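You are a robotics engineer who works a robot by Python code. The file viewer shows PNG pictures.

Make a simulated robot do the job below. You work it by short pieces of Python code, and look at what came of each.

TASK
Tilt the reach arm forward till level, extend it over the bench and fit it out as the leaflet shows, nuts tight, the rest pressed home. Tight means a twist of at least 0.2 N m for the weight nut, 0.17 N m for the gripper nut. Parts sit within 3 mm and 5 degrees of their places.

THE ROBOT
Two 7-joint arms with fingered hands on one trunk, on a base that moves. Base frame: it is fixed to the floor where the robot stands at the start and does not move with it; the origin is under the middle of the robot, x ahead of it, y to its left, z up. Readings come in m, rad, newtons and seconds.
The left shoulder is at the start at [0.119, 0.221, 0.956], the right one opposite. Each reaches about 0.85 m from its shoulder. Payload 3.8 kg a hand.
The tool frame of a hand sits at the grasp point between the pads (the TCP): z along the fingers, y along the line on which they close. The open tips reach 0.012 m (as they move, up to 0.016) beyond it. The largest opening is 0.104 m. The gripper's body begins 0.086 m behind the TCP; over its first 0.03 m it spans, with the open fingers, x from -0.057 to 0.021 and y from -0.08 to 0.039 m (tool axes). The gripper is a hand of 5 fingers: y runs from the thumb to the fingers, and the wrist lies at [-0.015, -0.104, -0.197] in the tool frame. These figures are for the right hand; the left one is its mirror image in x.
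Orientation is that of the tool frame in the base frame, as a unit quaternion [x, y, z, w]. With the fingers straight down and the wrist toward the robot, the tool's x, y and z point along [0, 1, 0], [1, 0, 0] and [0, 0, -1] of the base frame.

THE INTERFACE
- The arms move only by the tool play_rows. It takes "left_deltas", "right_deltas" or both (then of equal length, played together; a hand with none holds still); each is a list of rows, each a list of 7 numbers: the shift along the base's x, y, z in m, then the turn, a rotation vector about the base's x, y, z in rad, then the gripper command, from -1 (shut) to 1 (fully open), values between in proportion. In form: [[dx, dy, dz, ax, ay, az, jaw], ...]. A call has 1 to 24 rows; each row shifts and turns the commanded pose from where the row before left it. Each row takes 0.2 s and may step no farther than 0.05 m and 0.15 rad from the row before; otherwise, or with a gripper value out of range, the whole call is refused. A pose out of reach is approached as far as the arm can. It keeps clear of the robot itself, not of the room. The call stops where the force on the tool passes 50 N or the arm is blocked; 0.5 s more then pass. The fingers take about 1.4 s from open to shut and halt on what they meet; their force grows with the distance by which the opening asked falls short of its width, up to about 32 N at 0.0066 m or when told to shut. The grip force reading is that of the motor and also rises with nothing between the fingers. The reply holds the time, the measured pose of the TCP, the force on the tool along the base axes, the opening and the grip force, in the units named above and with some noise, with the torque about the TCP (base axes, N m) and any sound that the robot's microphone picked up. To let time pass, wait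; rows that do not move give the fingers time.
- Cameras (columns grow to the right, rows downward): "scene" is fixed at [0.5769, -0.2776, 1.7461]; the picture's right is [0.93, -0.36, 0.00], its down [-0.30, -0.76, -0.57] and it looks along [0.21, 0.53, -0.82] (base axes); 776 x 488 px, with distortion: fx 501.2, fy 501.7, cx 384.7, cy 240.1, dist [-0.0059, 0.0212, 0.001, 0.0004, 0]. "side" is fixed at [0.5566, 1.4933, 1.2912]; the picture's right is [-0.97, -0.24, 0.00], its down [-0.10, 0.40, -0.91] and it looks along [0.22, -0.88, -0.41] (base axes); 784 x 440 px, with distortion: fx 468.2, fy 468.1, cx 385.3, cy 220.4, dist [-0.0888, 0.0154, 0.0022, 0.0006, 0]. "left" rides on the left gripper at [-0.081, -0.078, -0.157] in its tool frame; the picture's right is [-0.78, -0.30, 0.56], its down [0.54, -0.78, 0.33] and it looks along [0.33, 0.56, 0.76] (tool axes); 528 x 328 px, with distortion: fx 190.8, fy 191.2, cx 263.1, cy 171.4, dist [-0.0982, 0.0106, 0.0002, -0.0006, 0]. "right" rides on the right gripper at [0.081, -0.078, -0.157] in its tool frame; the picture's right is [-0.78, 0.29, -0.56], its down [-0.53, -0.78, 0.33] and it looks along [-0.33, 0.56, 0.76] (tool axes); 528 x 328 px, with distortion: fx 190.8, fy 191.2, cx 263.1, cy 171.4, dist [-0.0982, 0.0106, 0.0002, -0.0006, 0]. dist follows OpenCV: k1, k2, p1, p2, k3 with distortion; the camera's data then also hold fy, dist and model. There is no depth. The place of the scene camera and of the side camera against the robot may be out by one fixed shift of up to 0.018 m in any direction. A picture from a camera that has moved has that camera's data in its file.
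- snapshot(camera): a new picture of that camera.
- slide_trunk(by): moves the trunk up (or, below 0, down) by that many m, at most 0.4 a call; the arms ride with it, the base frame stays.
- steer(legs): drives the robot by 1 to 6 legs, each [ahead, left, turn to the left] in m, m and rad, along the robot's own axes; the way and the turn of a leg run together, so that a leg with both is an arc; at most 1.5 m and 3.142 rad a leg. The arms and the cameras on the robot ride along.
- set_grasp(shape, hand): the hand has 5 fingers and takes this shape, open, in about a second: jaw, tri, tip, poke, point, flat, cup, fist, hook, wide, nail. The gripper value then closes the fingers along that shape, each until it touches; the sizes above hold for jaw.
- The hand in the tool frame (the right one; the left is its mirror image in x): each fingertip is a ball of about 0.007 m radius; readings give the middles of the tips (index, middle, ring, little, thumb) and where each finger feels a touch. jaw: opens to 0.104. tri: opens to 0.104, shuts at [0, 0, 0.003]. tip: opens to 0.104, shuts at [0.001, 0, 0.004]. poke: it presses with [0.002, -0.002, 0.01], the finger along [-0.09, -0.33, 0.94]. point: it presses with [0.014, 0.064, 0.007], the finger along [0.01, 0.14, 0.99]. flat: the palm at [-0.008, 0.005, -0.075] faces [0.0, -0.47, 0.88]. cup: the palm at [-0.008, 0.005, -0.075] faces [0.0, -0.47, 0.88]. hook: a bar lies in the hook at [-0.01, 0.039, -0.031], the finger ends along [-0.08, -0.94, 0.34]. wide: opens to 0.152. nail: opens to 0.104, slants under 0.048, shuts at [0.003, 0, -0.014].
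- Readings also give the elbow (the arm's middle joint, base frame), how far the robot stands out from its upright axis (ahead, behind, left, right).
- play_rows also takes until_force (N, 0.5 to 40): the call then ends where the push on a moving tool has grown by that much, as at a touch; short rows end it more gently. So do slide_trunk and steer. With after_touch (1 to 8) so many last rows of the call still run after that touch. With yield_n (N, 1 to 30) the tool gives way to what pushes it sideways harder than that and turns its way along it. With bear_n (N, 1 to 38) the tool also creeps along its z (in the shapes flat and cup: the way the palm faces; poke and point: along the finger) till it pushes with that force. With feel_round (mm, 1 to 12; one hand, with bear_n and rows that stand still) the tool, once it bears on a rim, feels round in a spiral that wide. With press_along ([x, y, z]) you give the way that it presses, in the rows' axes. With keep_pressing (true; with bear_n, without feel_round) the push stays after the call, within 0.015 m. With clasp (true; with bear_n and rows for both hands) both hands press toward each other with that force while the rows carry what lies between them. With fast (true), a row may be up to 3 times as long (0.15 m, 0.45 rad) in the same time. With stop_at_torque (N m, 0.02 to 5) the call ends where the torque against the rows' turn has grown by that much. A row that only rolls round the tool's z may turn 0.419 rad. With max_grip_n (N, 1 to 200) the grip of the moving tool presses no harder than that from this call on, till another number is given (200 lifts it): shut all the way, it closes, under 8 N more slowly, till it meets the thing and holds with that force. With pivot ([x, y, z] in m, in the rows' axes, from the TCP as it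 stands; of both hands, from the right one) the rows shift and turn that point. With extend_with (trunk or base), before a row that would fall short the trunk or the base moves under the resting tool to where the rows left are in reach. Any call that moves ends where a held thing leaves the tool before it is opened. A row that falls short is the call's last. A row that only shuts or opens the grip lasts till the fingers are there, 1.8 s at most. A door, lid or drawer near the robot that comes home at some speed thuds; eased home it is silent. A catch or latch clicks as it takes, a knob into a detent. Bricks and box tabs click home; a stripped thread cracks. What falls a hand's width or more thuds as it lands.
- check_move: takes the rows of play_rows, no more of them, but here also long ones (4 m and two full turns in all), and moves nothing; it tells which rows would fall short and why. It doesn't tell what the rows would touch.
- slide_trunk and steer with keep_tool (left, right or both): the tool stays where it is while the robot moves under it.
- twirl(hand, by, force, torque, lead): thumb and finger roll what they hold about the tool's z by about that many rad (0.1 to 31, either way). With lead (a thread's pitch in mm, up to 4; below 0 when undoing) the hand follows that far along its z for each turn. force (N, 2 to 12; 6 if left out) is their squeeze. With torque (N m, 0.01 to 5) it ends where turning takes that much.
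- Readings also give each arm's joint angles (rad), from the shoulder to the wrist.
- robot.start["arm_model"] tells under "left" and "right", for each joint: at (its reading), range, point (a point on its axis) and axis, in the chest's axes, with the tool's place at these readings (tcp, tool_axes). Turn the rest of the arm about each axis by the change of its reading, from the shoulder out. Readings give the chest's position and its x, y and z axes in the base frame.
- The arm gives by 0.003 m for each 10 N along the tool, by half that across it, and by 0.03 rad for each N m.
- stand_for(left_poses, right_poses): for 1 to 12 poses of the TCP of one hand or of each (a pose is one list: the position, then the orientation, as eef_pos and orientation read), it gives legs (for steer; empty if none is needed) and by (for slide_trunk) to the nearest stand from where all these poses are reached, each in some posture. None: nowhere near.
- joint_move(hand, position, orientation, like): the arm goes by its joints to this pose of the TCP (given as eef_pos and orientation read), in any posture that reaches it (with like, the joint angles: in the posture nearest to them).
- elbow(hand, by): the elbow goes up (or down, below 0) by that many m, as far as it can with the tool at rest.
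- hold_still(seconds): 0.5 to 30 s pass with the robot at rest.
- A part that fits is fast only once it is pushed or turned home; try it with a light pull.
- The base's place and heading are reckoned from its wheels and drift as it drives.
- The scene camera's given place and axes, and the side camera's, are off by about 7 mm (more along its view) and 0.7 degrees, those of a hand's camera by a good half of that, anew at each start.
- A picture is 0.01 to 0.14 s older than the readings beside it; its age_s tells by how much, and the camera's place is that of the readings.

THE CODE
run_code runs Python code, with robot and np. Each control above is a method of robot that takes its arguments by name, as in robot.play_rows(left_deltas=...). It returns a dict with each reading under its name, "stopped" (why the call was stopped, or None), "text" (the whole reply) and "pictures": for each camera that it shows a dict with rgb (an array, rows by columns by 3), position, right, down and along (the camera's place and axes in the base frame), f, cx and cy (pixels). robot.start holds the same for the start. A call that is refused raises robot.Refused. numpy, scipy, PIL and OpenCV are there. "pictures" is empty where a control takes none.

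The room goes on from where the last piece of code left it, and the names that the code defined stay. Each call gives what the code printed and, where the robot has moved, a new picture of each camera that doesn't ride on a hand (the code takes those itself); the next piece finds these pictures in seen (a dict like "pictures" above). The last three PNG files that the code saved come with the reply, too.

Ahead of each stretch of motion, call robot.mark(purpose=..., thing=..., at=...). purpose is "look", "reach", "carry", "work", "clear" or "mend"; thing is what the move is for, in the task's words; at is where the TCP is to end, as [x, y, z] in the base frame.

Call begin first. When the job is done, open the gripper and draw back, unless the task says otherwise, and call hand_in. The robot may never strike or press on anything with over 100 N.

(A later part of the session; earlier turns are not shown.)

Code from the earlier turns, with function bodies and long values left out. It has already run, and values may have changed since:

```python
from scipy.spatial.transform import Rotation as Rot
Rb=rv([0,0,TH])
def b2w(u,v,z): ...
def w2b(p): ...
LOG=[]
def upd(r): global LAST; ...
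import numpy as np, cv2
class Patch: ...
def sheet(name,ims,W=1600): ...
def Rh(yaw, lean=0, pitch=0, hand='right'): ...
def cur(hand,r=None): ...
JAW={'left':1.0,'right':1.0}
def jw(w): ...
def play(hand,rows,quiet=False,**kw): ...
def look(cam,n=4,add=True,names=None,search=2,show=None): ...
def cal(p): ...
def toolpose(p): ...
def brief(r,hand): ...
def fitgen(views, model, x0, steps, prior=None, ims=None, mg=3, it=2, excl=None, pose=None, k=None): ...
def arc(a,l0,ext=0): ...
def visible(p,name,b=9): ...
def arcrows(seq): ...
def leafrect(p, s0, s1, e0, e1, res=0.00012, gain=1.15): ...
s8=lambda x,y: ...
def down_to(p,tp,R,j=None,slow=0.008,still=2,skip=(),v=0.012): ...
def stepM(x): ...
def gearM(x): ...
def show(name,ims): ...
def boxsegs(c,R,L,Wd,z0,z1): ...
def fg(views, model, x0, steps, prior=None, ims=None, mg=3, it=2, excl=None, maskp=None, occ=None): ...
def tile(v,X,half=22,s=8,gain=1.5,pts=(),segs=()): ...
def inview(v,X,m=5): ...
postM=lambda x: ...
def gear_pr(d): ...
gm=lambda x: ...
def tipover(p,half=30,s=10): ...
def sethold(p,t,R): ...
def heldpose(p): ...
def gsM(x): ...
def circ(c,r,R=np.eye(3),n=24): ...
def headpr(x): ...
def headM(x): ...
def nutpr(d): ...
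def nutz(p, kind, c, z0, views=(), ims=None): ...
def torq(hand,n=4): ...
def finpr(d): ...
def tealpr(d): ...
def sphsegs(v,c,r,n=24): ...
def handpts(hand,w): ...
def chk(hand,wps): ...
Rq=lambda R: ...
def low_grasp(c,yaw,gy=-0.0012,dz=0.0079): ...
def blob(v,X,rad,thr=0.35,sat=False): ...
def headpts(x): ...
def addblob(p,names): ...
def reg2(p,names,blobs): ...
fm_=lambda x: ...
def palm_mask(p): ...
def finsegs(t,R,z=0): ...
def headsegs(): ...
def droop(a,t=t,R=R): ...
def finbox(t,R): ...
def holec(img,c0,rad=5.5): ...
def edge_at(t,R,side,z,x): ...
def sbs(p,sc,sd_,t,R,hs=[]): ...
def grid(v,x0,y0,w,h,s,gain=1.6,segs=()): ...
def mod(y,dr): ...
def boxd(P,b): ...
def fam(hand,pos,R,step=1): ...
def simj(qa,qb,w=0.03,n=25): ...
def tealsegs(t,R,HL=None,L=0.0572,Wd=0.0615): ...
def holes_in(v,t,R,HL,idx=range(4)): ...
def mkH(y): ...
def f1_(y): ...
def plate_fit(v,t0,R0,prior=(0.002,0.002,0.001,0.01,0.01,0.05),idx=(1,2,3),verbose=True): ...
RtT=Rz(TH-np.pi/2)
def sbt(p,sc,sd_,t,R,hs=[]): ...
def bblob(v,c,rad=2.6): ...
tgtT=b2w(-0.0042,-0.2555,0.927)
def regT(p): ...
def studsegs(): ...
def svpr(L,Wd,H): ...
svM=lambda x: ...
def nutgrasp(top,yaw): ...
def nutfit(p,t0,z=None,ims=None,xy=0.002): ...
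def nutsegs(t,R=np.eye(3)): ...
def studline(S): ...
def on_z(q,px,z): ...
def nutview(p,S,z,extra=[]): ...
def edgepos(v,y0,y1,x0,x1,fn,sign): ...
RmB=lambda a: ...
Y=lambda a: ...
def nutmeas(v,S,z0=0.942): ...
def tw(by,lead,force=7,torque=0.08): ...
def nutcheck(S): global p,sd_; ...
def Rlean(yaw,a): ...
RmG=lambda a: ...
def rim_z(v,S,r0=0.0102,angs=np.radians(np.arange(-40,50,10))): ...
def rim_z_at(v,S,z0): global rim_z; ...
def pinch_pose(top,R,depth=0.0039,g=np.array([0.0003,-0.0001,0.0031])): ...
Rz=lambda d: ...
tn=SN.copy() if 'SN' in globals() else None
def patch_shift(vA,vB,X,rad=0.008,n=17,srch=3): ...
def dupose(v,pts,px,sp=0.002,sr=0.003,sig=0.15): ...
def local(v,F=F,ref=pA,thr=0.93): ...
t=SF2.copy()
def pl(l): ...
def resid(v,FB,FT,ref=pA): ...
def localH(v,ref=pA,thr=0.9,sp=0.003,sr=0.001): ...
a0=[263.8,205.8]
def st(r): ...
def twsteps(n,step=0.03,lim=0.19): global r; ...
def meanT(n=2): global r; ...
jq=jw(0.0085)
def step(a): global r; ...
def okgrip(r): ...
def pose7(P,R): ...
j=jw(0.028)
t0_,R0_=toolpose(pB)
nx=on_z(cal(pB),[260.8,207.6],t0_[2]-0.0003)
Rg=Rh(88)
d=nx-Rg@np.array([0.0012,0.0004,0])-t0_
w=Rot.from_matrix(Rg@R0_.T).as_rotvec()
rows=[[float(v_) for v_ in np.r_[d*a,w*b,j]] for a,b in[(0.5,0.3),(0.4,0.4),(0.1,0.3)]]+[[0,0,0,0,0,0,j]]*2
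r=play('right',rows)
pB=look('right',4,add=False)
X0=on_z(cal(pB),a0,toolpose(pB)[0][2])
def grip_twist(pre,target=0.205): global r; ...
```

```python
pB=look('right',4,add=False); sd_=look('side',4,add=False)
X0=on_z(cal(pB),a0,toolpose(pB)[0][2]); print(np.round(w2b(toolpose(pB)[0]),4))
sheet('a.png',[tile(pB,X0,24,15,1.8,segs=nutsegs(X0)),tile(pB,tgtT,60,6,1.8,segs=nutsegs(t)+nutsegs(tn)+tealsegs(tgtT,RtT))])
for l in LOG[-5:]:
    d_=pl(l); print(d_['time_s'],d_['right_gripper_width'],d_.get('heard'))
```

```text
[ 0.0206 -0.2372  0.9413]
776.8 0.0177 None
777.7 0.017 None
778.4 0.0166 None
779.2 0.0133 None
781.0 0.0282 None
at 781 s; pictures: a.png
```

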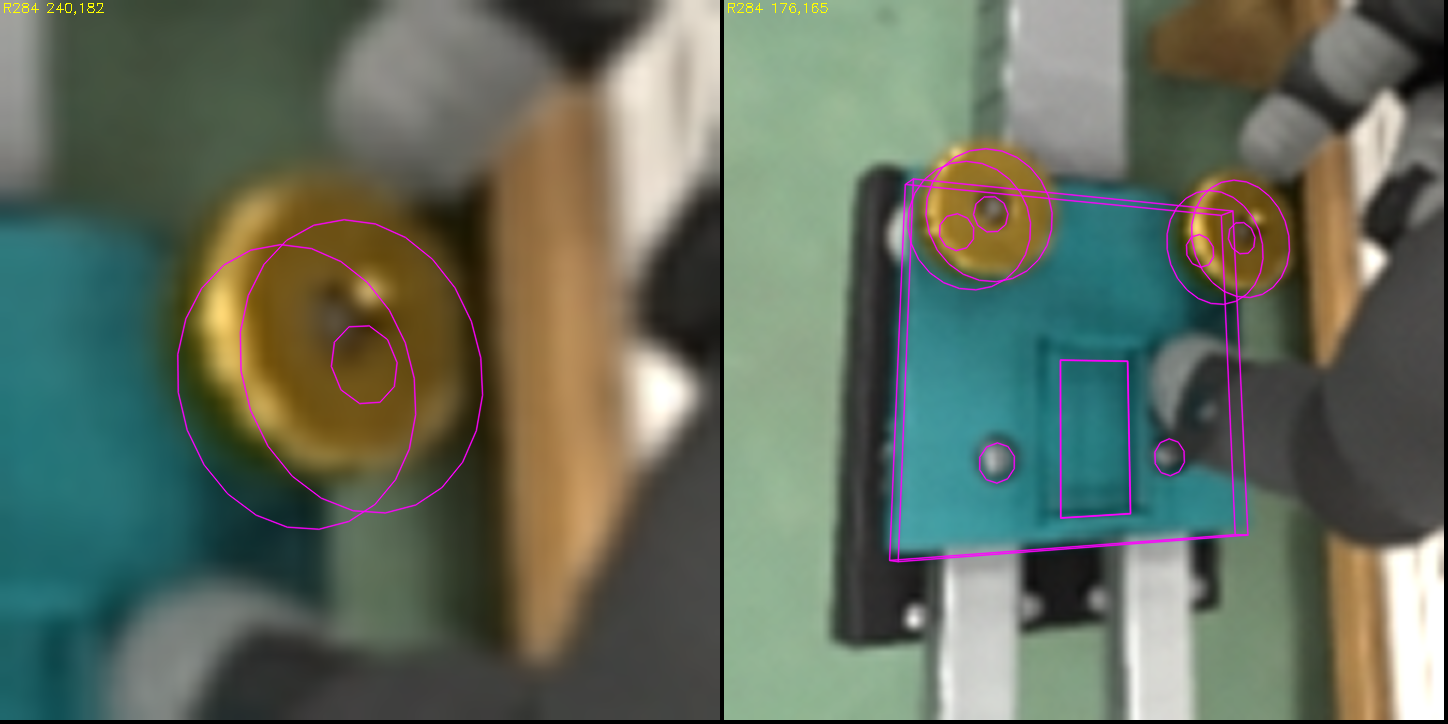

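```python
robot.mark(purpose='mend',thing='second brass gripper nut',at=[float(v_) for v_ in b2w(0.0188,-0.2345,0.9415)])
t0_,R0_=toolpose(pB); nx=on_z(cal(pB),[262.2,202.8],t0_[2]-0.0003); print(np.round(R0_.T@(nx-t0_)*1e3,1))
Rg=Rh(93); d=nx-Rg@np.array([0.0009,0.0003,0])-t0_; d[2]=-0.0001; print(np.round(Rb.T@d*1e3,1))
w=Rot.from_matrix(Rg@R0_.T).as_rotvec()
rows=[[float(v_) for v_ in np.r_[d*a,w*b,j]] for a,b in[(0.6,0.15),(0.3,0.28),(0.1,0.29),(0,0.28)]]+[[0,0,0,0,0,0,j]]*2
r=play('right',rows)
pB=look('right',4,add=False)
X0=on_z(cal(pB),a0,toolpose(pB)[0][2]); print(np.round(w2b(toolpose(pB)[0]),4))
sheet('a.png',[tile(pB,X0,24,15,1.8,segs=nutsegs(X0)),tile(pB,X0,24,15,1.8)])
```

```text
[2.7 2.6 0.3]
[-0.4  3.3 -0.1]
right t 782.5  | b [ 0.0198 -0.2307  0.941 ] yaw 93.0 z [-0.002  0.004 -1.   ] F [ 0.  -0.1 -0.3] Fm [ 0.2 -0.2  0.1] T [-0.02  0.03 -0.05] w 0.0293 g 0.0 tips [[-0.1, 20.7, 4.1], [1.0, -22.1, 2.7]] elb [-0.28 -0.4   1.09] q [ 1.46  0.77 -1.09  1.1   1.9  -1.58 -1.29]
[ 0.0203 -0.2336  0.9412]
at 783 s; pictures: scene, side, a.png
```

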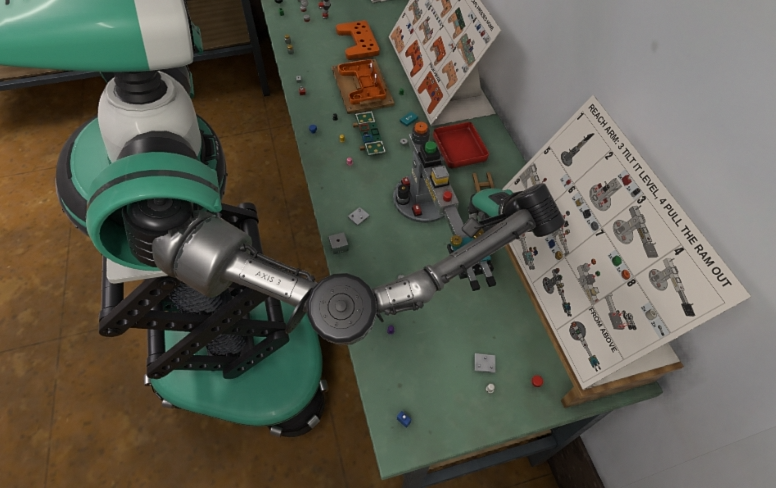

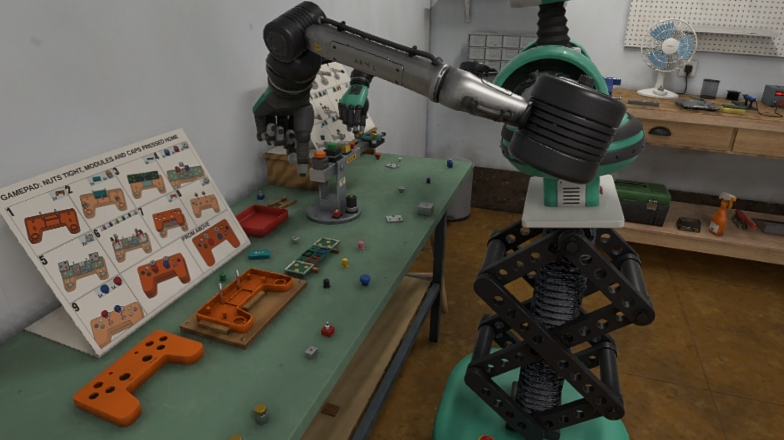

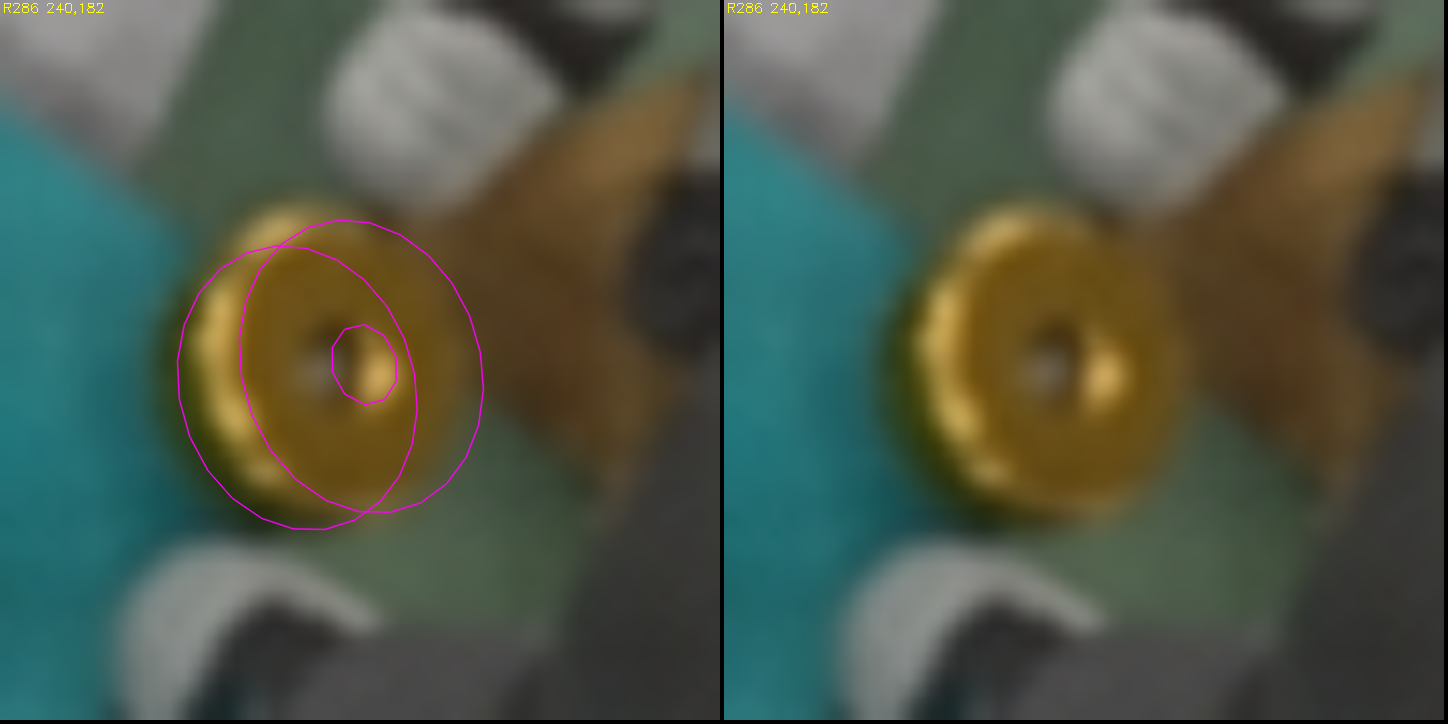

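```python
R0_=cur('right')[1]; d=R0_@np.array([0.0010,-0.0010,0.0])
r=play('right',[[float(d[0]),float(d[1]),0,0,0,0,j],[0,0,0,0,0,0,j]],quiet=True); st(r)
pB=look('right',4,add=False)
X0=on_z(cal(pB),a0,toolpose(pB)[0][2]); print(np.round(w2b(toolpose(pB)[0]),4))
sheet('a.png',[tile(pB,X0,24,15,1.8,segs=nutsegs(X0)),tile(pB,X0,24,15,1.8)])
```

```text
783.1 [ 0.0189 -0.233   0.9397] yaw 92.9 Tz -0.01 F [ 0.2 -0.9 -0.7] g 0.0 [[-0.1, 20.7, 4.1], [1.0, -22.1, 2.7]] [None, None]  
[ 0.0215 -0.2332  0.9407]
at 783 s; pictures: scene, side, a.png
```

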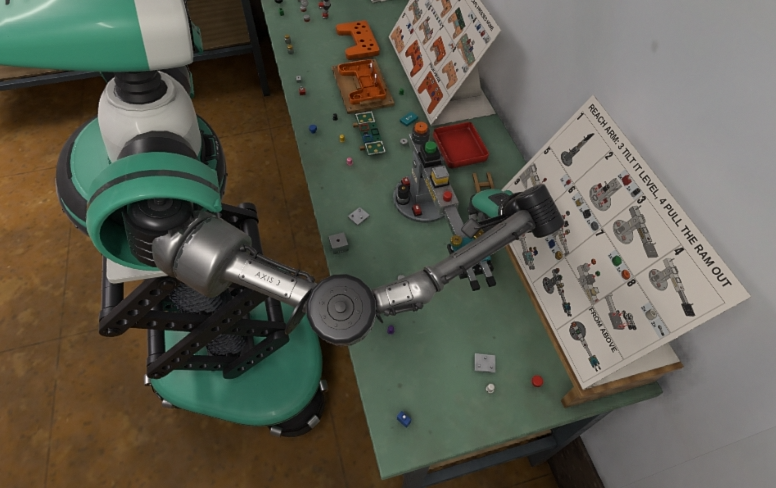

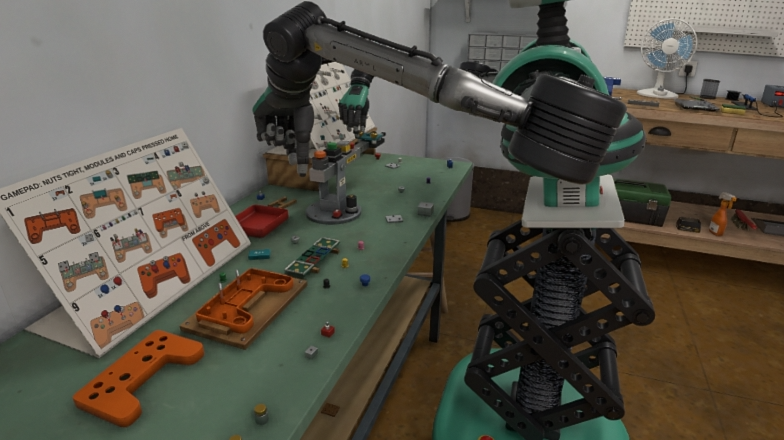

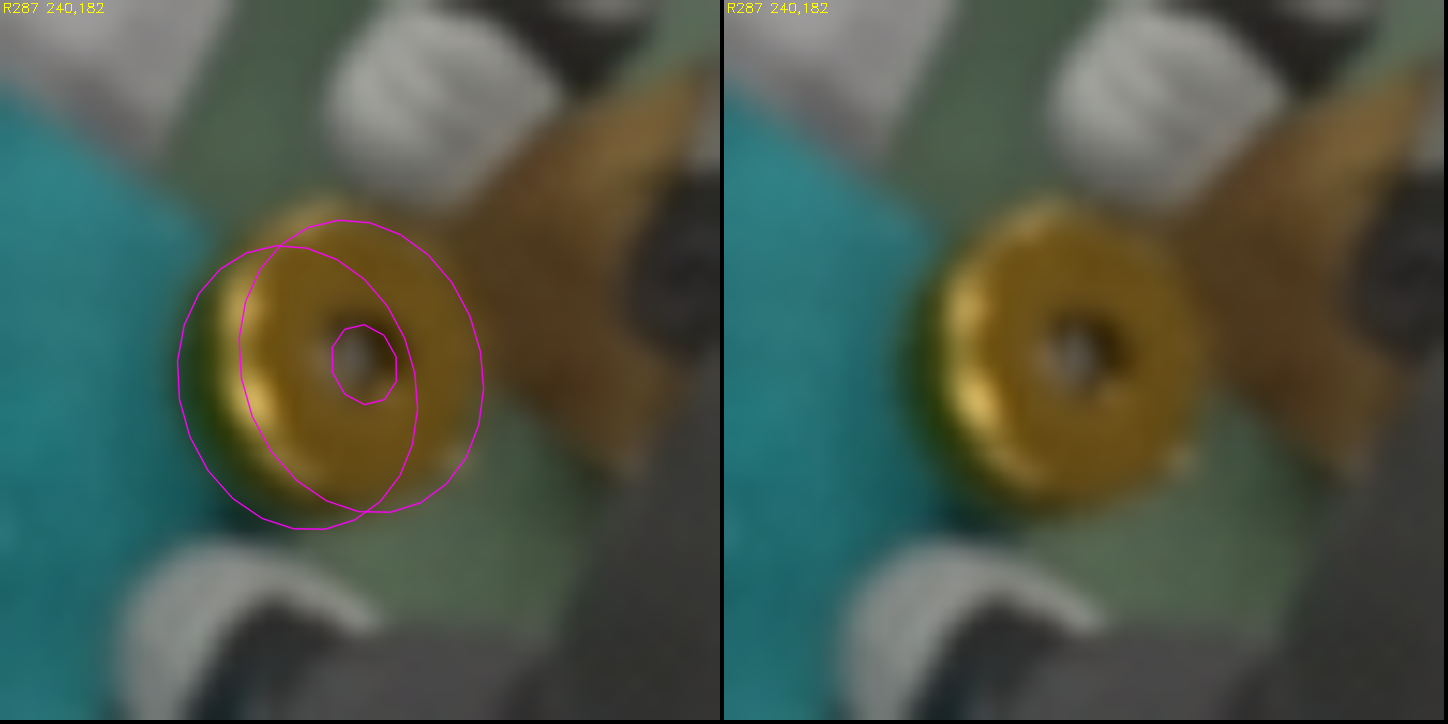

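```python
robot.mark(purpose='work',thing='second brass gripper nut',at=[float(v_) for v_ in cur('right')[0]])
def grip_twist(pre,wclose=0.0125,goal=0.195,maxang=32,ypre=0.001):
    global r
    R0_=cur('right')[1]; d0=R0_@np.array(pre); d=R0_@np.array([0,ypre,0]); out=[]
    rows=[[float(d0[0]),float(d0[1]),float(d0[2]),0,0,0,j],[0,0,0,0,0,0,jw(wclose)],[0,0,0,0,0,0,jq],[float(d[0]),float(d[1]),0,0,0,0,jq],[0,0,0,0,0,0,jq]]
    ra=robot.play_rows(right_deltas=rows); out.append(ra); A=[0.0]; T=[ra['right_ft_torque'][2]]; P0=np.array(ra['right_eef_pos']); why='angle'; tmin=9
    def bad(x):
        nonlocal tmin
        if x['stopped']: return 'stopped'
        tp_=np.array(x['right_fingertips'])*1e3; R=Rot.from_quat(x['right_orientation']).as_matrix(); tc=x.get('right_touch')
        if not tc or tc[4] is None or tc[0] is None: return 'touch lost'
        tx=0.5*(tc[4][0]*1e3+tp_[4,0]); tmin=min(tmin,tx)
        if tx>tmin+2.2 and tx>0: return 'thumb creeps'
        if abs((np.array(x['right_wrist_force'])@R)[0])>4.2: return 'side force'
        if abs(((np.array(x['right_eef_pos'])-P0)@R)[0])>0.0022: return 'drift'
    while A[-1]<maxang:
        b=bad(ra)
        if b: why=b; break
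        est=np.mean([T[-1-i]+0.011*(A[-1]-A[-1-i]) for i in range(min(4,len(T)))])
        if est>=goal:
            ra=robot.play_rows(right_deltas=[[0,0,0,0,0,0,jq]]); out.append(ra); A.append(A[-1]); T.append(ra['right_ft_torque'][2])
            if np.mean([T[-1-i]+0.011*(A[-1]-A[-1-i]) for i in range(4)])>=goal-0.003: why='reached'; break
            continue
        da=4.0 if est<0.09 else 2.6 if est<0.15 else 1.6
        ra=robot.play_rows(right_deltas=[[0,0,0,0,0,float(-np.radians(da)),jq],[0,0,0,0,0,0,jq]]); out.append(ra); A.append(A[-1]+da); T.append(ra['right_ft_torque'][2])
    if not ra['stopped']:
        rb=robot.play_rows(right_deltas=[[0,0,0,0,0,0.08,jw(0.0245)],[0,0,0.0006,0,0,0.03,jw(0.028)]]); out.append(rb); JAW['right']=jw(0.028)
    else: JAW['right']=jq
    for x_ in out: upd(x_); st(x_)
    r=out[-1]; print(why,np.round(A,1),T,'w',[x_['right_gripper_width'] for x_ in out])
grip_twist([0.0,0.0003,-0.0004])
```

```text
785.2 [ 0.0188 -0.2316  0.9404] yaw 92.9 Tz -0.03 F [ 2.1 -0.7  0.3] g 14.0 [[2.9, 10.6, 3.9], [-0.3, -15.0, 2.3]] [[1.7, 9.2, 4.2], [0.0, -11.3, 3.1]]  
786.2 [ 0.0187 -0.2314  0.9405] yaw 89.1 Tz 0.04 F [ 1.3  0.3 -0.2] g 17.3 [[2.9, 10.6, 3.9], [-0.3, -15.0, 2.3]] [[2.4, 8.0, 4.7], [1.3, -11.5, 3.3]]  
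787.1 [ 0.0182 -0.2313  0.9407] yaw 85.3 Tz 0.06 F [ 0.3 -0.1 -1.1] g 12.6 [[2.9, 10.6, 3.9], [-1.0, -15.8, 2.8]] [[1.6, 8.3, 3.9], [0.3, -10.9, 2.5]]  
787.7 [ 0.0211 -0.2316  0.9403] yaw 81.1 Tz 0.02 F [-3.7 -0.7 -0.7] g 14.0 [[0.6, 12.0, 3.6], [-0.1, -14.4, 3.0]] [[1.9, 8.6, 3.2], [1.1, -11.1, 2.8]]  
789.0 [ 0.0183 -0.232   0.9425] yaw 87.4 Tz -0.01 F [-0.1  0.3 -0.4] g 0.0 [[1.1, 14.8, 3.8], [-0.4, -19.1, 3.1]] [None, None]  
drift [ 0.  4.  8. 12.] [-0.03, 0.04, 0.06, 0.02] w [0.0115, 0.0121, 0.011, 0.0114, 0.0182]
at 789 s; pictures: scene, side
```

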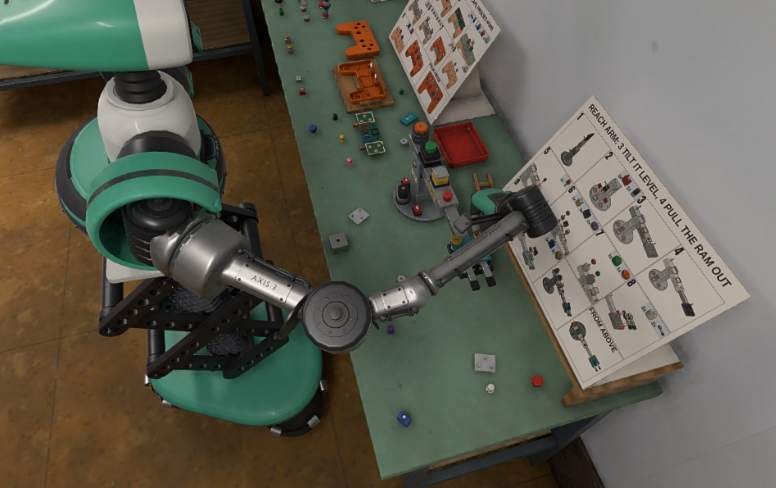

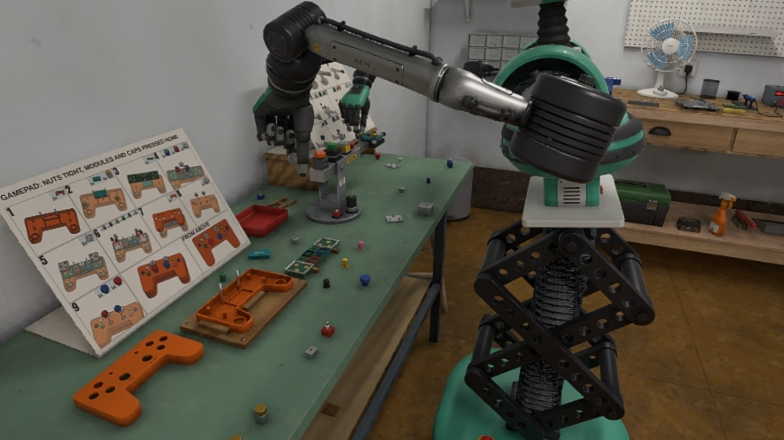

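```python
pB=look('right',4,add=False)
X0=on_z(cal(pB),a0,toolpose(pB)[0][2]); print(np.round(w2b(toolpose(pB)[0]),4), pB['read']['right_gripper_width'] if isinstance(pB.get('read'),dict) else '')
sheet('a.png',[tile(pB,X0,24,15,1.8,segs=nutsegs(X0)),tile(pB,X0,24,15,1.8)])
```

```text
[ 0.0193 -0.2316  0.9421] 0.0182
at 789 s; pictures: a.png
```

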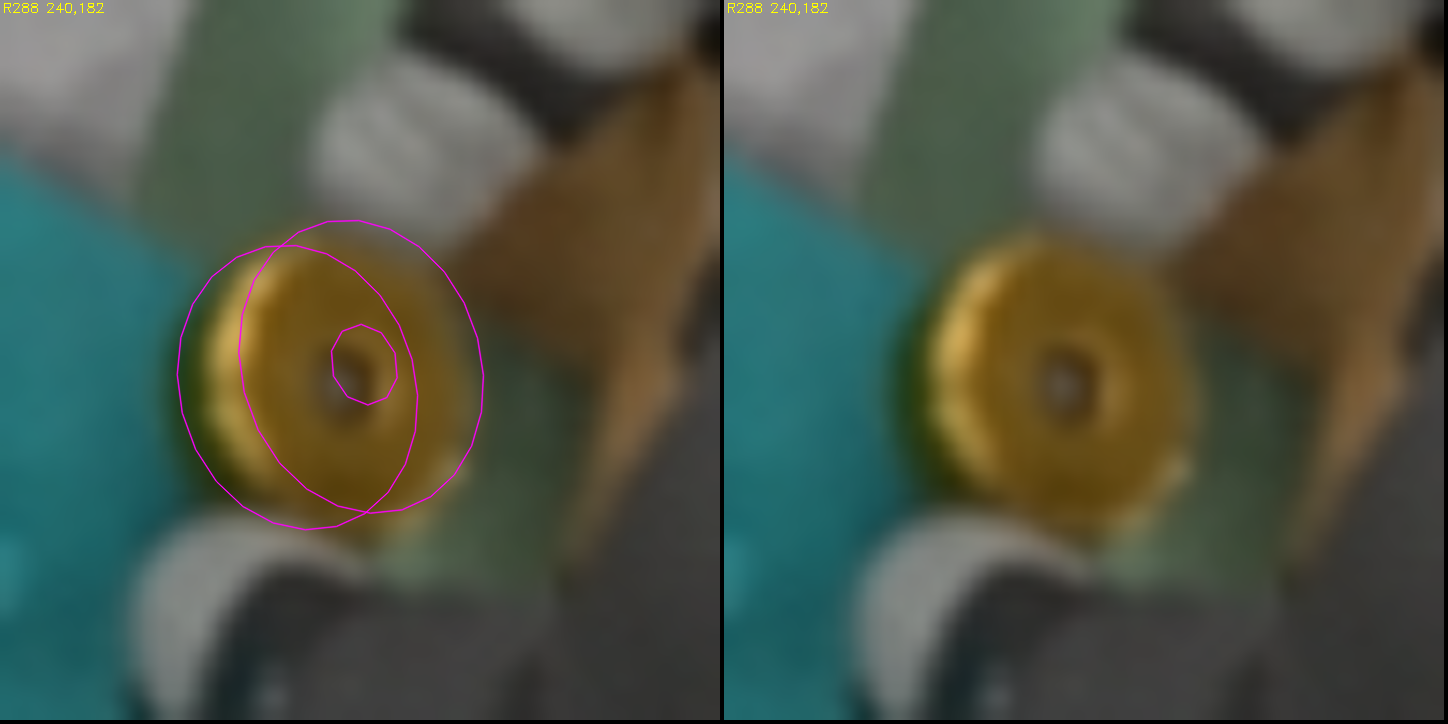

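```python
R0_=cur('right')[1]; d=R0_@np.array([-0.0004,-0.0012,0.0004])
r=play('right',[[float(d[0]),float(d[1]),float(d[2]),0,0,0,jw(0.027)]],quiet=True); st(r)
r=robot.twirl(hand='right',by=1.5,force=7,lead=0.1); upd(r); brief(r,'right'); print('stopped:',r['stopped'])
```

```text
789.7 [ 0.0187 -0.2319  0.9418] yaw 87.4 Tz 0.0 F [ 0.  -1.1  0.6] g 0.0 [[0.2, 20.9, 3.4], [-0.3, -22.2, 3.0]] [None, None]  
right t 801.0  | b [ 0.0182 -0.2321  0.942 ] yaw 87.4 z [-0.002 -0.002 -1.   ] F [ 0.5 -0.8 -0.5] Fm [0.1 0.6 0.1] T [0.02 0.   0.  ] w 0.0239 g 0.1 tips [[6.1, 17.5, 4.0], [-5.7, -19.5, 3.2]] elb [-0.29 -0.41  1.09] q [ 1.45  0.82 -1.1   1.18  1.89 -1.51 -1.19]
   > fingers rolled: 1.536
   > strokes: 4
stopped: None
at 801 s; pictures: scene, side
```

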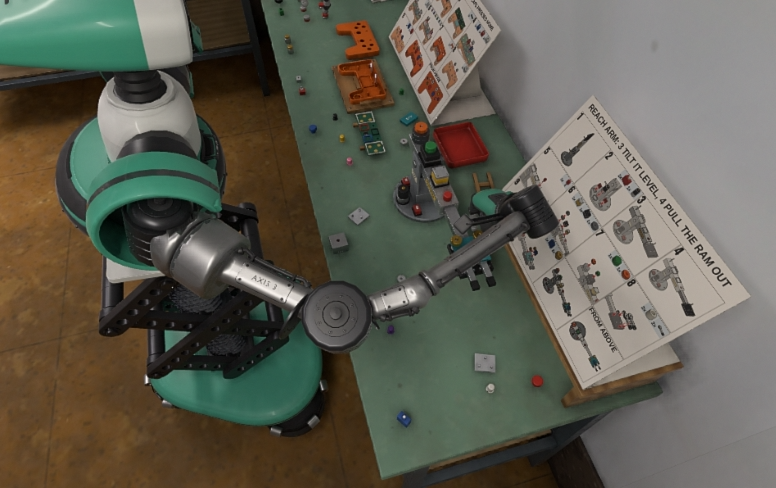

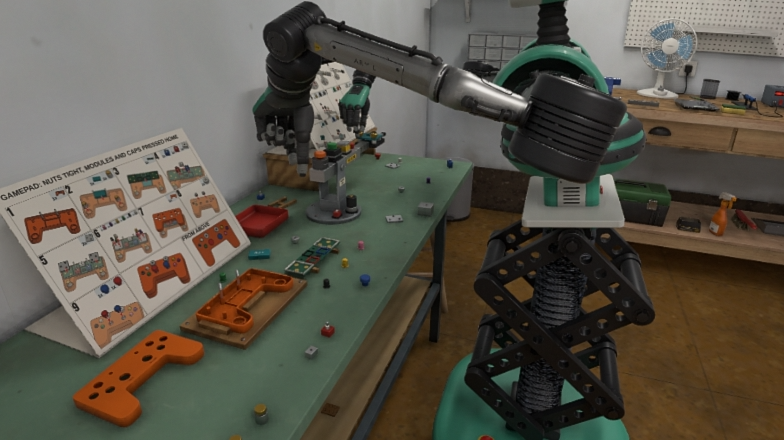

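```python
pB=look('right',4,add=False)
X0=on_z(cal(pB),a0,toolpose(pB)[0][2]); print(np.round(w2b(toolpose(pB)[0]),4))
sheet('a.png',[tile(pB,X0,24,15,1.8,segs=nutsegs(X0)),tile(pB,X0,24,15,1.8)])
```

```text
[ 0.0193 -0.2338  0.9406]
at 801 s; pictures: a.png
```

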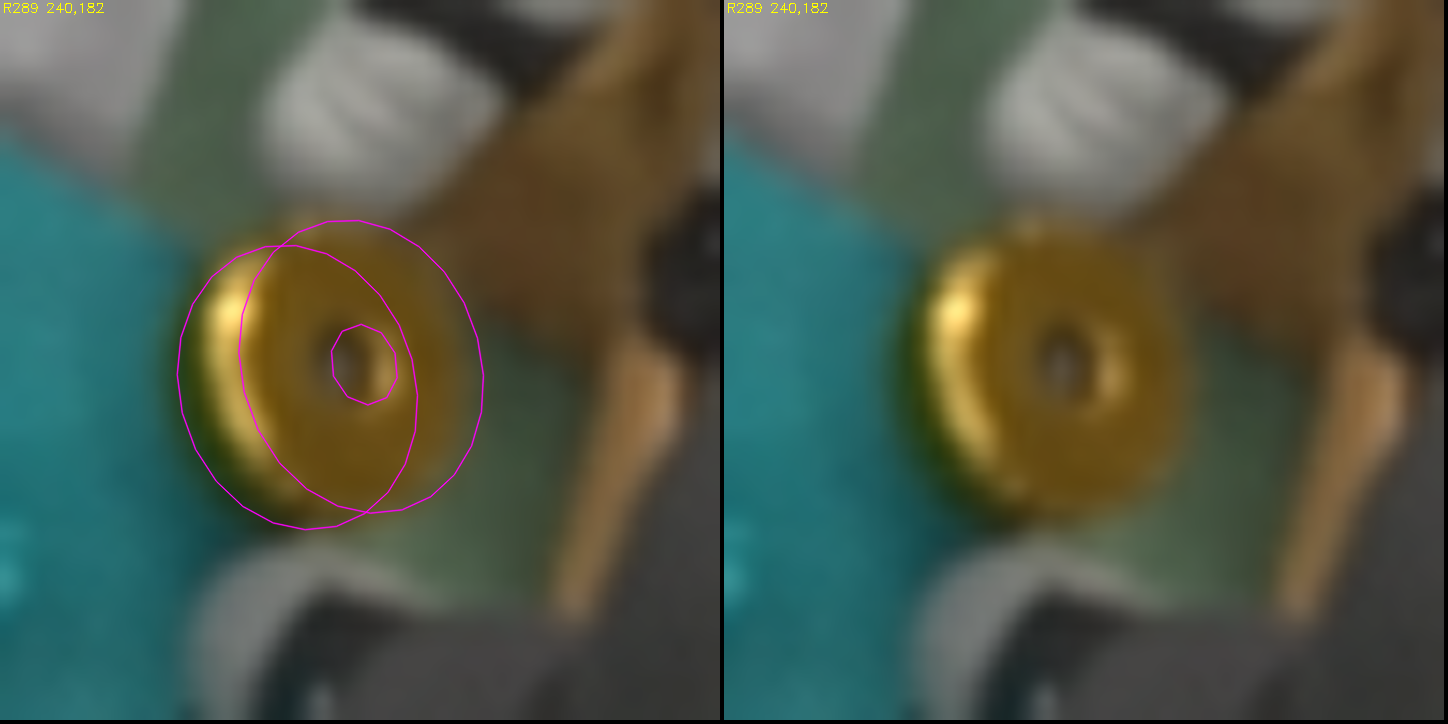

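```python
def grip_twist(pre,goal=0.19,maxang=28,ypre=0.001):
    global r
    R0_=cur('right')[1]; d0=R0_@np.array(pre); d=R0_@np.array([0,ypre,0]); out=[]; jq=-1.0
    rows=[[float(d0[0]),float(d0[1]),float(d0[2]),0,0,0,j]]+[[0,0,0,0,0,0,jw(w_)] for w_ in(0.0245,0.0205,0.0165,0.0125)]+[[0,0,0,0,0,0,jq],[float(d[0]),float(d[1]),0,0,0,0,jq],[0,0,0,0,0,0,jq]]
    ra=robot.play_rows(right_deltas=rows,max_grip_n=200); out.append(ra); A=[0.0]; T=[ra['right_ft_torque'][2]]; P0=np.array(ra['right_eef_pos']); why='angle'; tmin=9
    def bad(x):
        nonlocal tmin
        if x['stopped']: return 'stopped'
        tp_=np.array(x['right_fingertips'])*1e3; R=Rot.from_quat(x['right_orientation']).as_matrix(); tc=x.get('right_touch')
        if not tc or tc[4] is None or tc[0] is None: return 'touch lost'
        tx=0.5*(tc[4][0]*1e3+tp_[4,0]); tmin=min(tmin,tx)
        if tx>tmin+2.4 and tx>0: return 'thumb creeps'
        if abs((np.array(x['right_wrist_force'])@R)[0])>4.2: return 'side force'
        if abs(((np.array(x['right_eef_pos'])-P0)@R)[0])>0.0024: return 'drift'
    while A[-1]<maxang:
        b=bad(ra)
        if b: why=b; break
        est=np.mean([T[-1-i]+0.011*(A[-1]-A[-1-i]) for i in range(min(4,len(T)))])
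        if est>=goal:
            ra=robot.play_rows(right_deltas=[[0,0,0,0,0,0,jq]]); out.append(ra); A.append(A[-1]); T.append(ra['right_ft_torque'][2])
            if np.mean([T[-1-i]+0.011*(A[-1]-A[-1-i]) for i in range(4)])>=goal-0.003: why='reached'; break
            continue
        da=3.5 if est<0.10 else 2.6 if est<0.15 else 1.8
        ra=robot.play_rows(right_deltas=[[0,0,0,0,0,float(-np.radians(da)),jq],[0,0,0,0,0,0,jq]]); out.append(ra); A.append(A[-1]+da); T.append(ra['right_ft_torque'][2])
    if not ra['stopped']:
        rb=robot.play_rows(right_deltas=[[0,0,0,0,0,0.08,jw(0.0245)],[0,0,0.0006,0,0,0.03,jw(0.028)]]); out.append(rb); JAW['right']=jw(0.028)
    else: JAW['right']=jq
    for x_ in out: upd(x_); st(x_)
    r=out[-1]; print(why,np.round(A,1),T,'w',[x_['right_gripper_width'] for x_ in out])
grip_twist([0.0,0.0,0.0],ypre=0.0009)
```

```text
803.2 [ 0.0182 -0.2323  0.9419] yaw 87.4 Tz 0.06 F [ 0.6 -1.9  0.2] g 31.8 [[1.2, 12.8, 2.4], [-0.6, -15.7, 1.7]] [[-0.1, 10.3, 2.8], [-0.3, -10.4, 2.2]]  
803.8 [ 0.0183 -0.2323  0.9418] yaw 84.4 Tz 0.07 F [ 1.1 -2.8  0.5] g 32.2 [[1.2, 12.8, 2.4], [-0.8, -15.1, 1.6]] [[-0.4, 9.3, 3.7], [0.8, -9.9, 1.9]]  
804.4 [ 0.0179 -0.2321  0.9417] yaw 80.4 Tz 0.11 F [ 2.9 -2.1  0.3] g 32.2 [[1.2, 12.8, 2.4], [-1.4, -15.6, 0.8]] [[0.2, 8.2, 3.3], [-1.2, -9.4, 1.2]]  
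805.2 [ 0.0207 -0.2324  0.9432] yaw 78.0 Tz 0.07 F [-4.4 -2.5 -1.4] g 31.6 [[0.8, 13.3, 1.5], [-1.2, -14.8, 0.9]] [[1.3, 8.8, 1.6], [0.6, -10.0, 0.8]]  
806.5 [ 0.019  -0.2317  0.9418] yaw 84.0 Tz -0.01 F [-0.6 -0.4 -0.3] g 0.0 [[1.4, 15.8, 2.8], [-0.4, -18.9, 1.8]] [None, [0.7, -12.4, 2.1]]  
side force [0.  3.5 7.  9.6] [0.06, 0.07, 0.11, 0.07] w [0.0176, 0.0178, 0.0178, 0.0171, 0.0254]
at 806 s; pictures: scene, side
```

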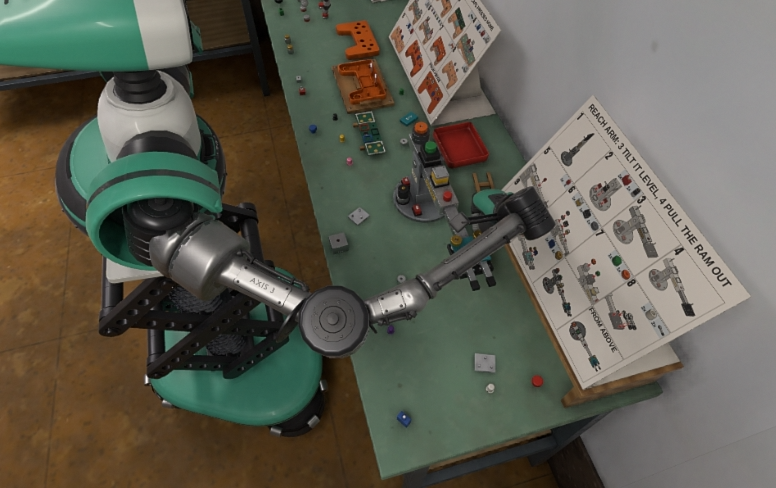

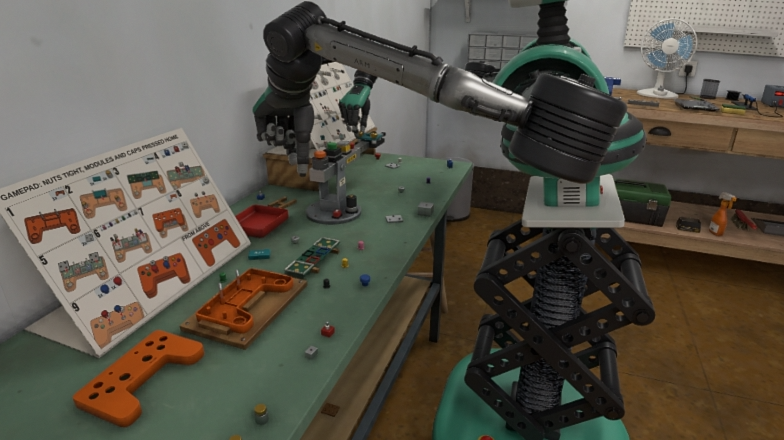

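```python
robot.mark(purpose='mend',thing='second brass gripper nut',at=[float(v_) for v_ in b2w(0.0182,-0.2323,0.9408)])
R0_=cur('right')[1]; d=R0_@np.array([0.0012,-0.0005,0.0011])
r=play('right',[[float(d[0]),float(d[1]),float(d[2]),0,0,0.1,j],[0,0,0,0,0,0.04,j],[0,0,0,0,0,0,j],[0,0,0,0,0,0,j]],quiet=True); st(r)
pB=look('right',4,add=False)
X0=on_z(cal(pB),a0,toolpose(pB)[0][2]); print(np.round(w2b(toolpose(pB)[0]),4))
sheet('a.png',[tile(pB,X0,24,15,1.8,segs=nutsegs(X0)),tile(pB,X0,24,15,1.8)])
```

```text
807.8 [ 0.0164 -0.2314  0.9426] yaw 91.8 Tz 0.03 F [ 1.  -0.2 -0.6] g 0.2 [[-0.4, 21.2, 3.6], [-0.8, -21.8, 2.9]] [None, None]  
[ 0.0195 -0.2326  0.9415]
at 808 s; pictures: scene, side, a.png
```

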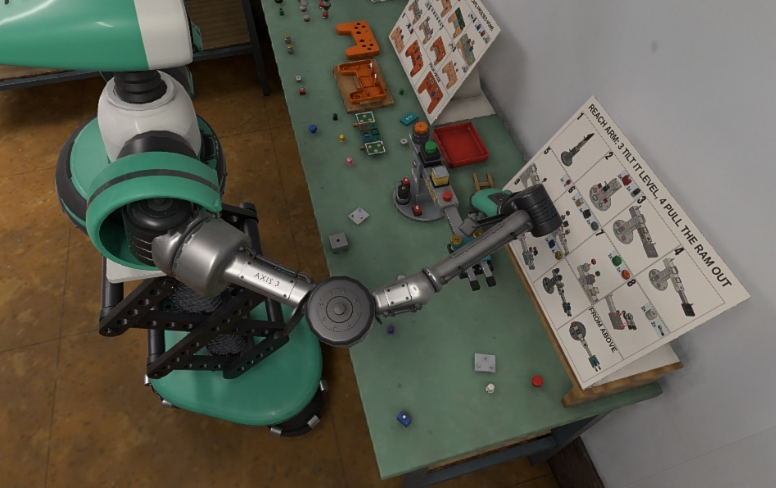

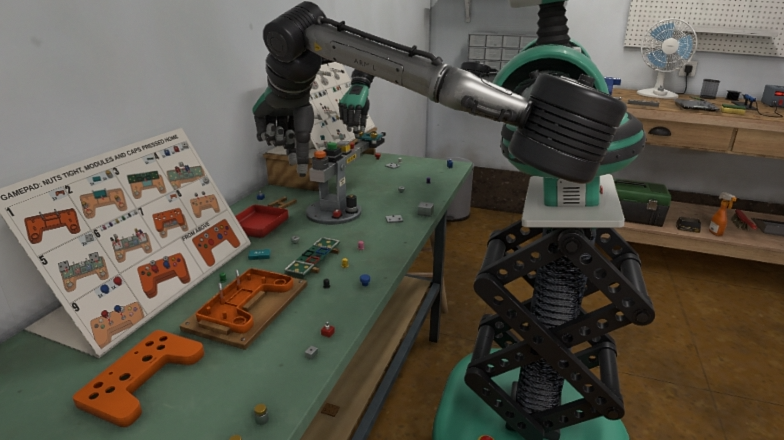

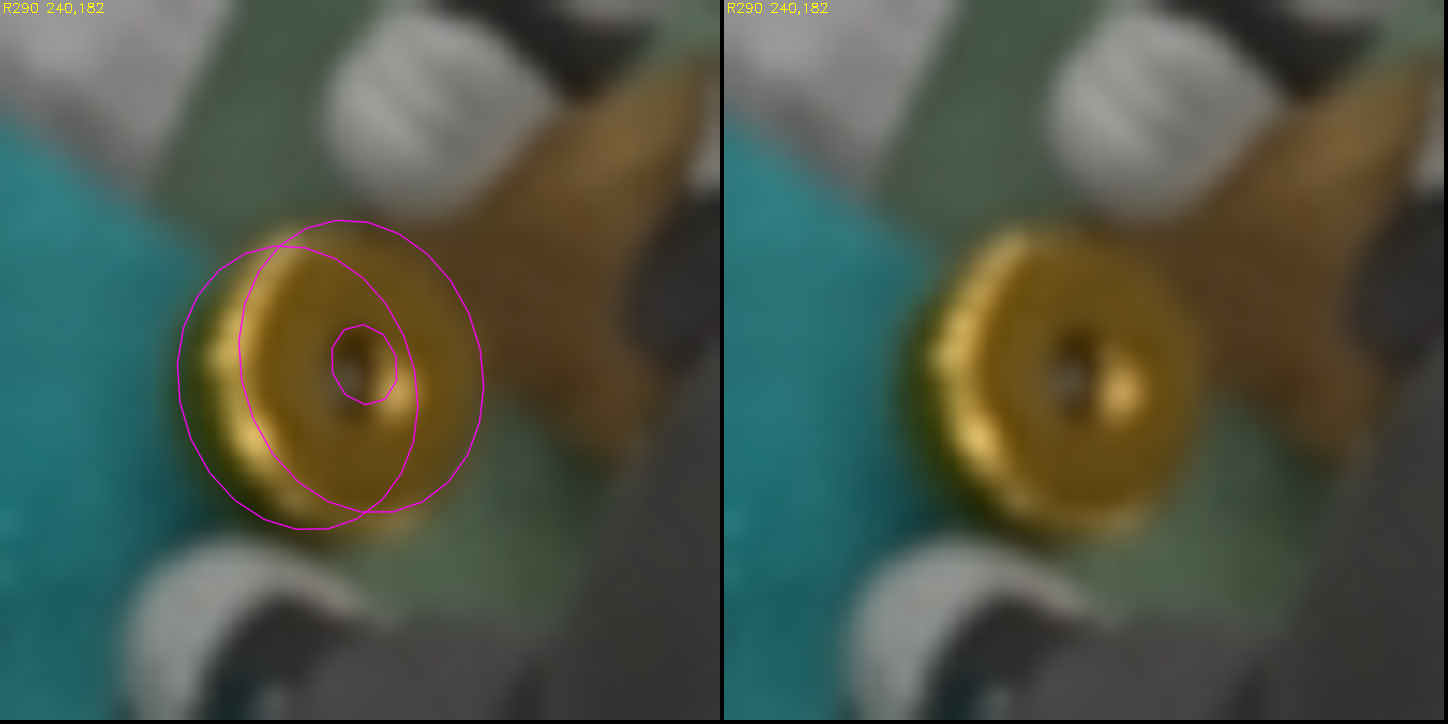

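```python
robot.mark(purpose='work',thing='second brass gripper nut',at=[float(v_) for v_ in cur('right')[0]])
def grip_twist(pre,goal=0.19,maxang=28,ypre=0.0006,fx0=-0.5,gain=0.00025):
    global r
    R0_=cur('right')[1]; d0=R0_@np.array(pre); d=R0_@np.array([0,ypre,0]); out=[]; jq=-1.0
    rows=[[float(d0[0]),float(d0[1]),float(d0[2]),0,0,0,j]]+[[0,0,0,0,0,0,jw(w_)] for w_ in(0.0245,0.0205,0.0165,0.0125)]+[[0,0,0,0,0,0,jq],[float(d[0]),float(d[1]),0,0,0,0,jq],[0,0,0,0,0,0,jq]]
    ra=robot.play_rows(right_deltas=rows,max_grip_n=200); out.append(ra); A=[0.0]; T=[ra['right_ft_torque'][2]]; P0=np.array(ra['right_eef_pos']); why='angle'; tmin=9
    def bad(x):
        nonlocal tmin
        if x['stopped']: return 'stopped'
        tp_=np.array(x['right_fingertips'])*1e3; R=Rot.from_quat(x['right_orientation']).as_matrix(); tc=x.get('right_touch')
        if not tc or tc[4] is None or tc[0] is None: return 'touch lost'
        tx=0.5*(tc[4][0]*1e3+tp_[4,0]); tmin=min(tmin,tx)
        if tx>tmin+2.4 and tx>0: return 'thumb creeps'
        if abs((np.array(x['right_wrist_force'])@R)[0])>4.2: return 'side force'
        if abs(((np.array(x['right_eef_pos'])-P0)@R)[0])>0.0028: return 'drift'
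    while A[-1]<maxang:
        b=bad(ra)
        if b: why=b; break
        est=np.mean([T[-1-i]+0.011*(A[-1]-A[-1-i]) for i in range(min(4,len(T)))])
        if est>=goal:
            ra=robot.play_rows(right_deltas=[[0,0,0,0,0,0,jq]]); out.append(ra); A.append(A[-1]); T.append(ra['right_ft_torque'][2])
            if np.mean([T[-1-i]+0.011*(A[-1]-A[-1-i]) for i in range(4)])>=goal-0.003: why='reached'; break
            continue
        da=2.8 if est<0.10 else 2.2 if est<0.15 else 1.7
        R=Rot.from_quat(ra['right_orientation']).as_matrix(); Fx=(np.array(ra['right_wrist_force'])@R)[0]
        s=R[:,0]*float(np.clip(gain*(Fx-fx0),-0.0003,0.0006))
        ra=robot.play_rows(right_deltas=[[float(s[0]),float(s[1]),0,0,0,float(-np.radians(da)),jq],[0,0,0,0,0,0,jq]]); out.append(ra); A.append(A[-1]+da); T.append(ra['right_ft_torque'][2])
    if not ra['stopped']:
        rb=robot.play_rows(right_deltas=[[0,0,0,0,0,0.08,jw(0.0245)],[0,0,0.0006,0,0,0.03,j],[0,0,0,0,0,0,j]]); out.append(rb); JAW['right']=j
    else: JAW['right']=jq
    for x_ in out: upd(x_); st(x_)
    r=out[-1]; print(why,np.round(A,1),T,'w',[x_['right_gripper_width'] for x_ in out])
grip_twist([-0.0006,-0.0008,0.0010])
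```

```text
810.0 [ 0.0184 -0.2342  0.9387] yaw 91.8 Tz 0.02 F [ 0.5 -1.2 -0. ] g 32.1 [[1.0, 12.2, 1.7], [-0.4, -13.2, 2.8]] [[1.2, 10.6, 1.9], [-0.6, -9.5, 1.5]]  
810.6 [ 0.0179 -0.2329  0.9395] yaw 89.2 Tz 0.01 F [-0.4 -1.  -1.7] g 32.1 [[1.0, 12.2, 1.7], [-1.2, -12.7, 1.6]] [[0.7, 9.8, 1.5], [-0.9, -10.9, 2.1]]  
811.1 [ 0.0178 -0.2329  0.9398] yaw 86.8 Tz 0.01 F [0.8 0.4 0.8] g 31.9 [[1.0, 12.2, 1.7], [-2.1, -12.1, 1.9]] [[1.6, 10.2, 1.8], [-0.8, -8.9, 2.4]]  
812.1 [ 0.0174 -0.2329  0.9398] yaw 83.9 Tz 0.04 F [-0.8 -0.1  0.6] g 32.0 [[1.0, 12.2, 1.7], [-2.2, -11.8, 0.5]] [[1.3, 8.9, 2.6], [-2.4, -8.9, 0.6]]  
813.0 [ 0.0181 -0.2333  0.9398] yaw 81.0 Tz 0.05 F [-0.1 -2.3 -0.5] g 31.7 [[1.3, 12.3, 3.5], [-3.1, -13.2, 1.6]] [[1.2, 9.7, 2.5], [-1.9, -10.1, 1.5]]  
813.6 [ 0.0179 -0.2332  0.9397] yaw 78.4 Tz 0.1 F [-0.7 -2.4  0.4] g 31.6 [[1.3, 12.3, 3.5], [-3.1, -13.2, 1.6]] [[0.9, 10.2, 3.3], [-1.8, -9.3, 1.8]]  
814.1 [ 0.0177 -0.233   0.9399] yaw 75.8 Tz 0.12 F [-1.8 -3.6 -0.3] g 32.0 [[2.8, 11.0, 3.8], [-3.1, -13.2, 1.6]] [[1.5, 9.2, 2.2], [-2.4, -10.3, 2.0]]  
814.9 [ 0.0182 -0.2319  0.9395] yaw 73.5 Tz 0.24 F [-0.3 -2.9  0.6] g 31.9 [[1.4, 10.8, 1.7], [-3.1, -13.2, 1.6]] [[0.0, 8.9, 2.6], [-2.4, -9.6, 2.0]]  
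815.4 [ 0.0174 -0.2322  0.9407] yaw 72.0 Tz 0.22 F [-1.5 -2.4 -0.2] g 31.7 [[1.4, 10.8, 1.7], [-2.2, -14.5, 1.9]] [[-0.4, 9.2, 2.5], [-1.3, -11.0, 1.8]]  
815.7 [ 0.0174 -0.2322  0.9406] yaw 72.0 Tz 0.2 F [-0.9 -3.5 -0.1] g 32.1 [[1.4, 10.8, 1.7], [-2.2, -14.5, 1.9]] [[-0.4, 9.7, 2.5], [-1.5, -11.0, 2.0]]  
817.4 [ 0.0169 -0.2326  0.9413] yaw 77.7 Tz -0.02 F [-0.3  0.2 -0.2] g 0.0 [[0.2, 21.4, 4.5], [-0.1, -21.9, 2.5]] [None, None]  
reached [ 0.   2.8  5.6  8.4 11.2 14.  16.8 19.  20.7 20.7] [0.02, 0.01, 0.01, 0.04, 0.05, 0.1, 0.12, 0.24, 0.22, 0.2] w [0.0157, 0.0156, 0.0156, 0.0155, 0.0149, 0.0141, 0.0141, 0.0135, 0.0136, 0.0136, 0.0255]
at 817 s; pictures: scene, side
```

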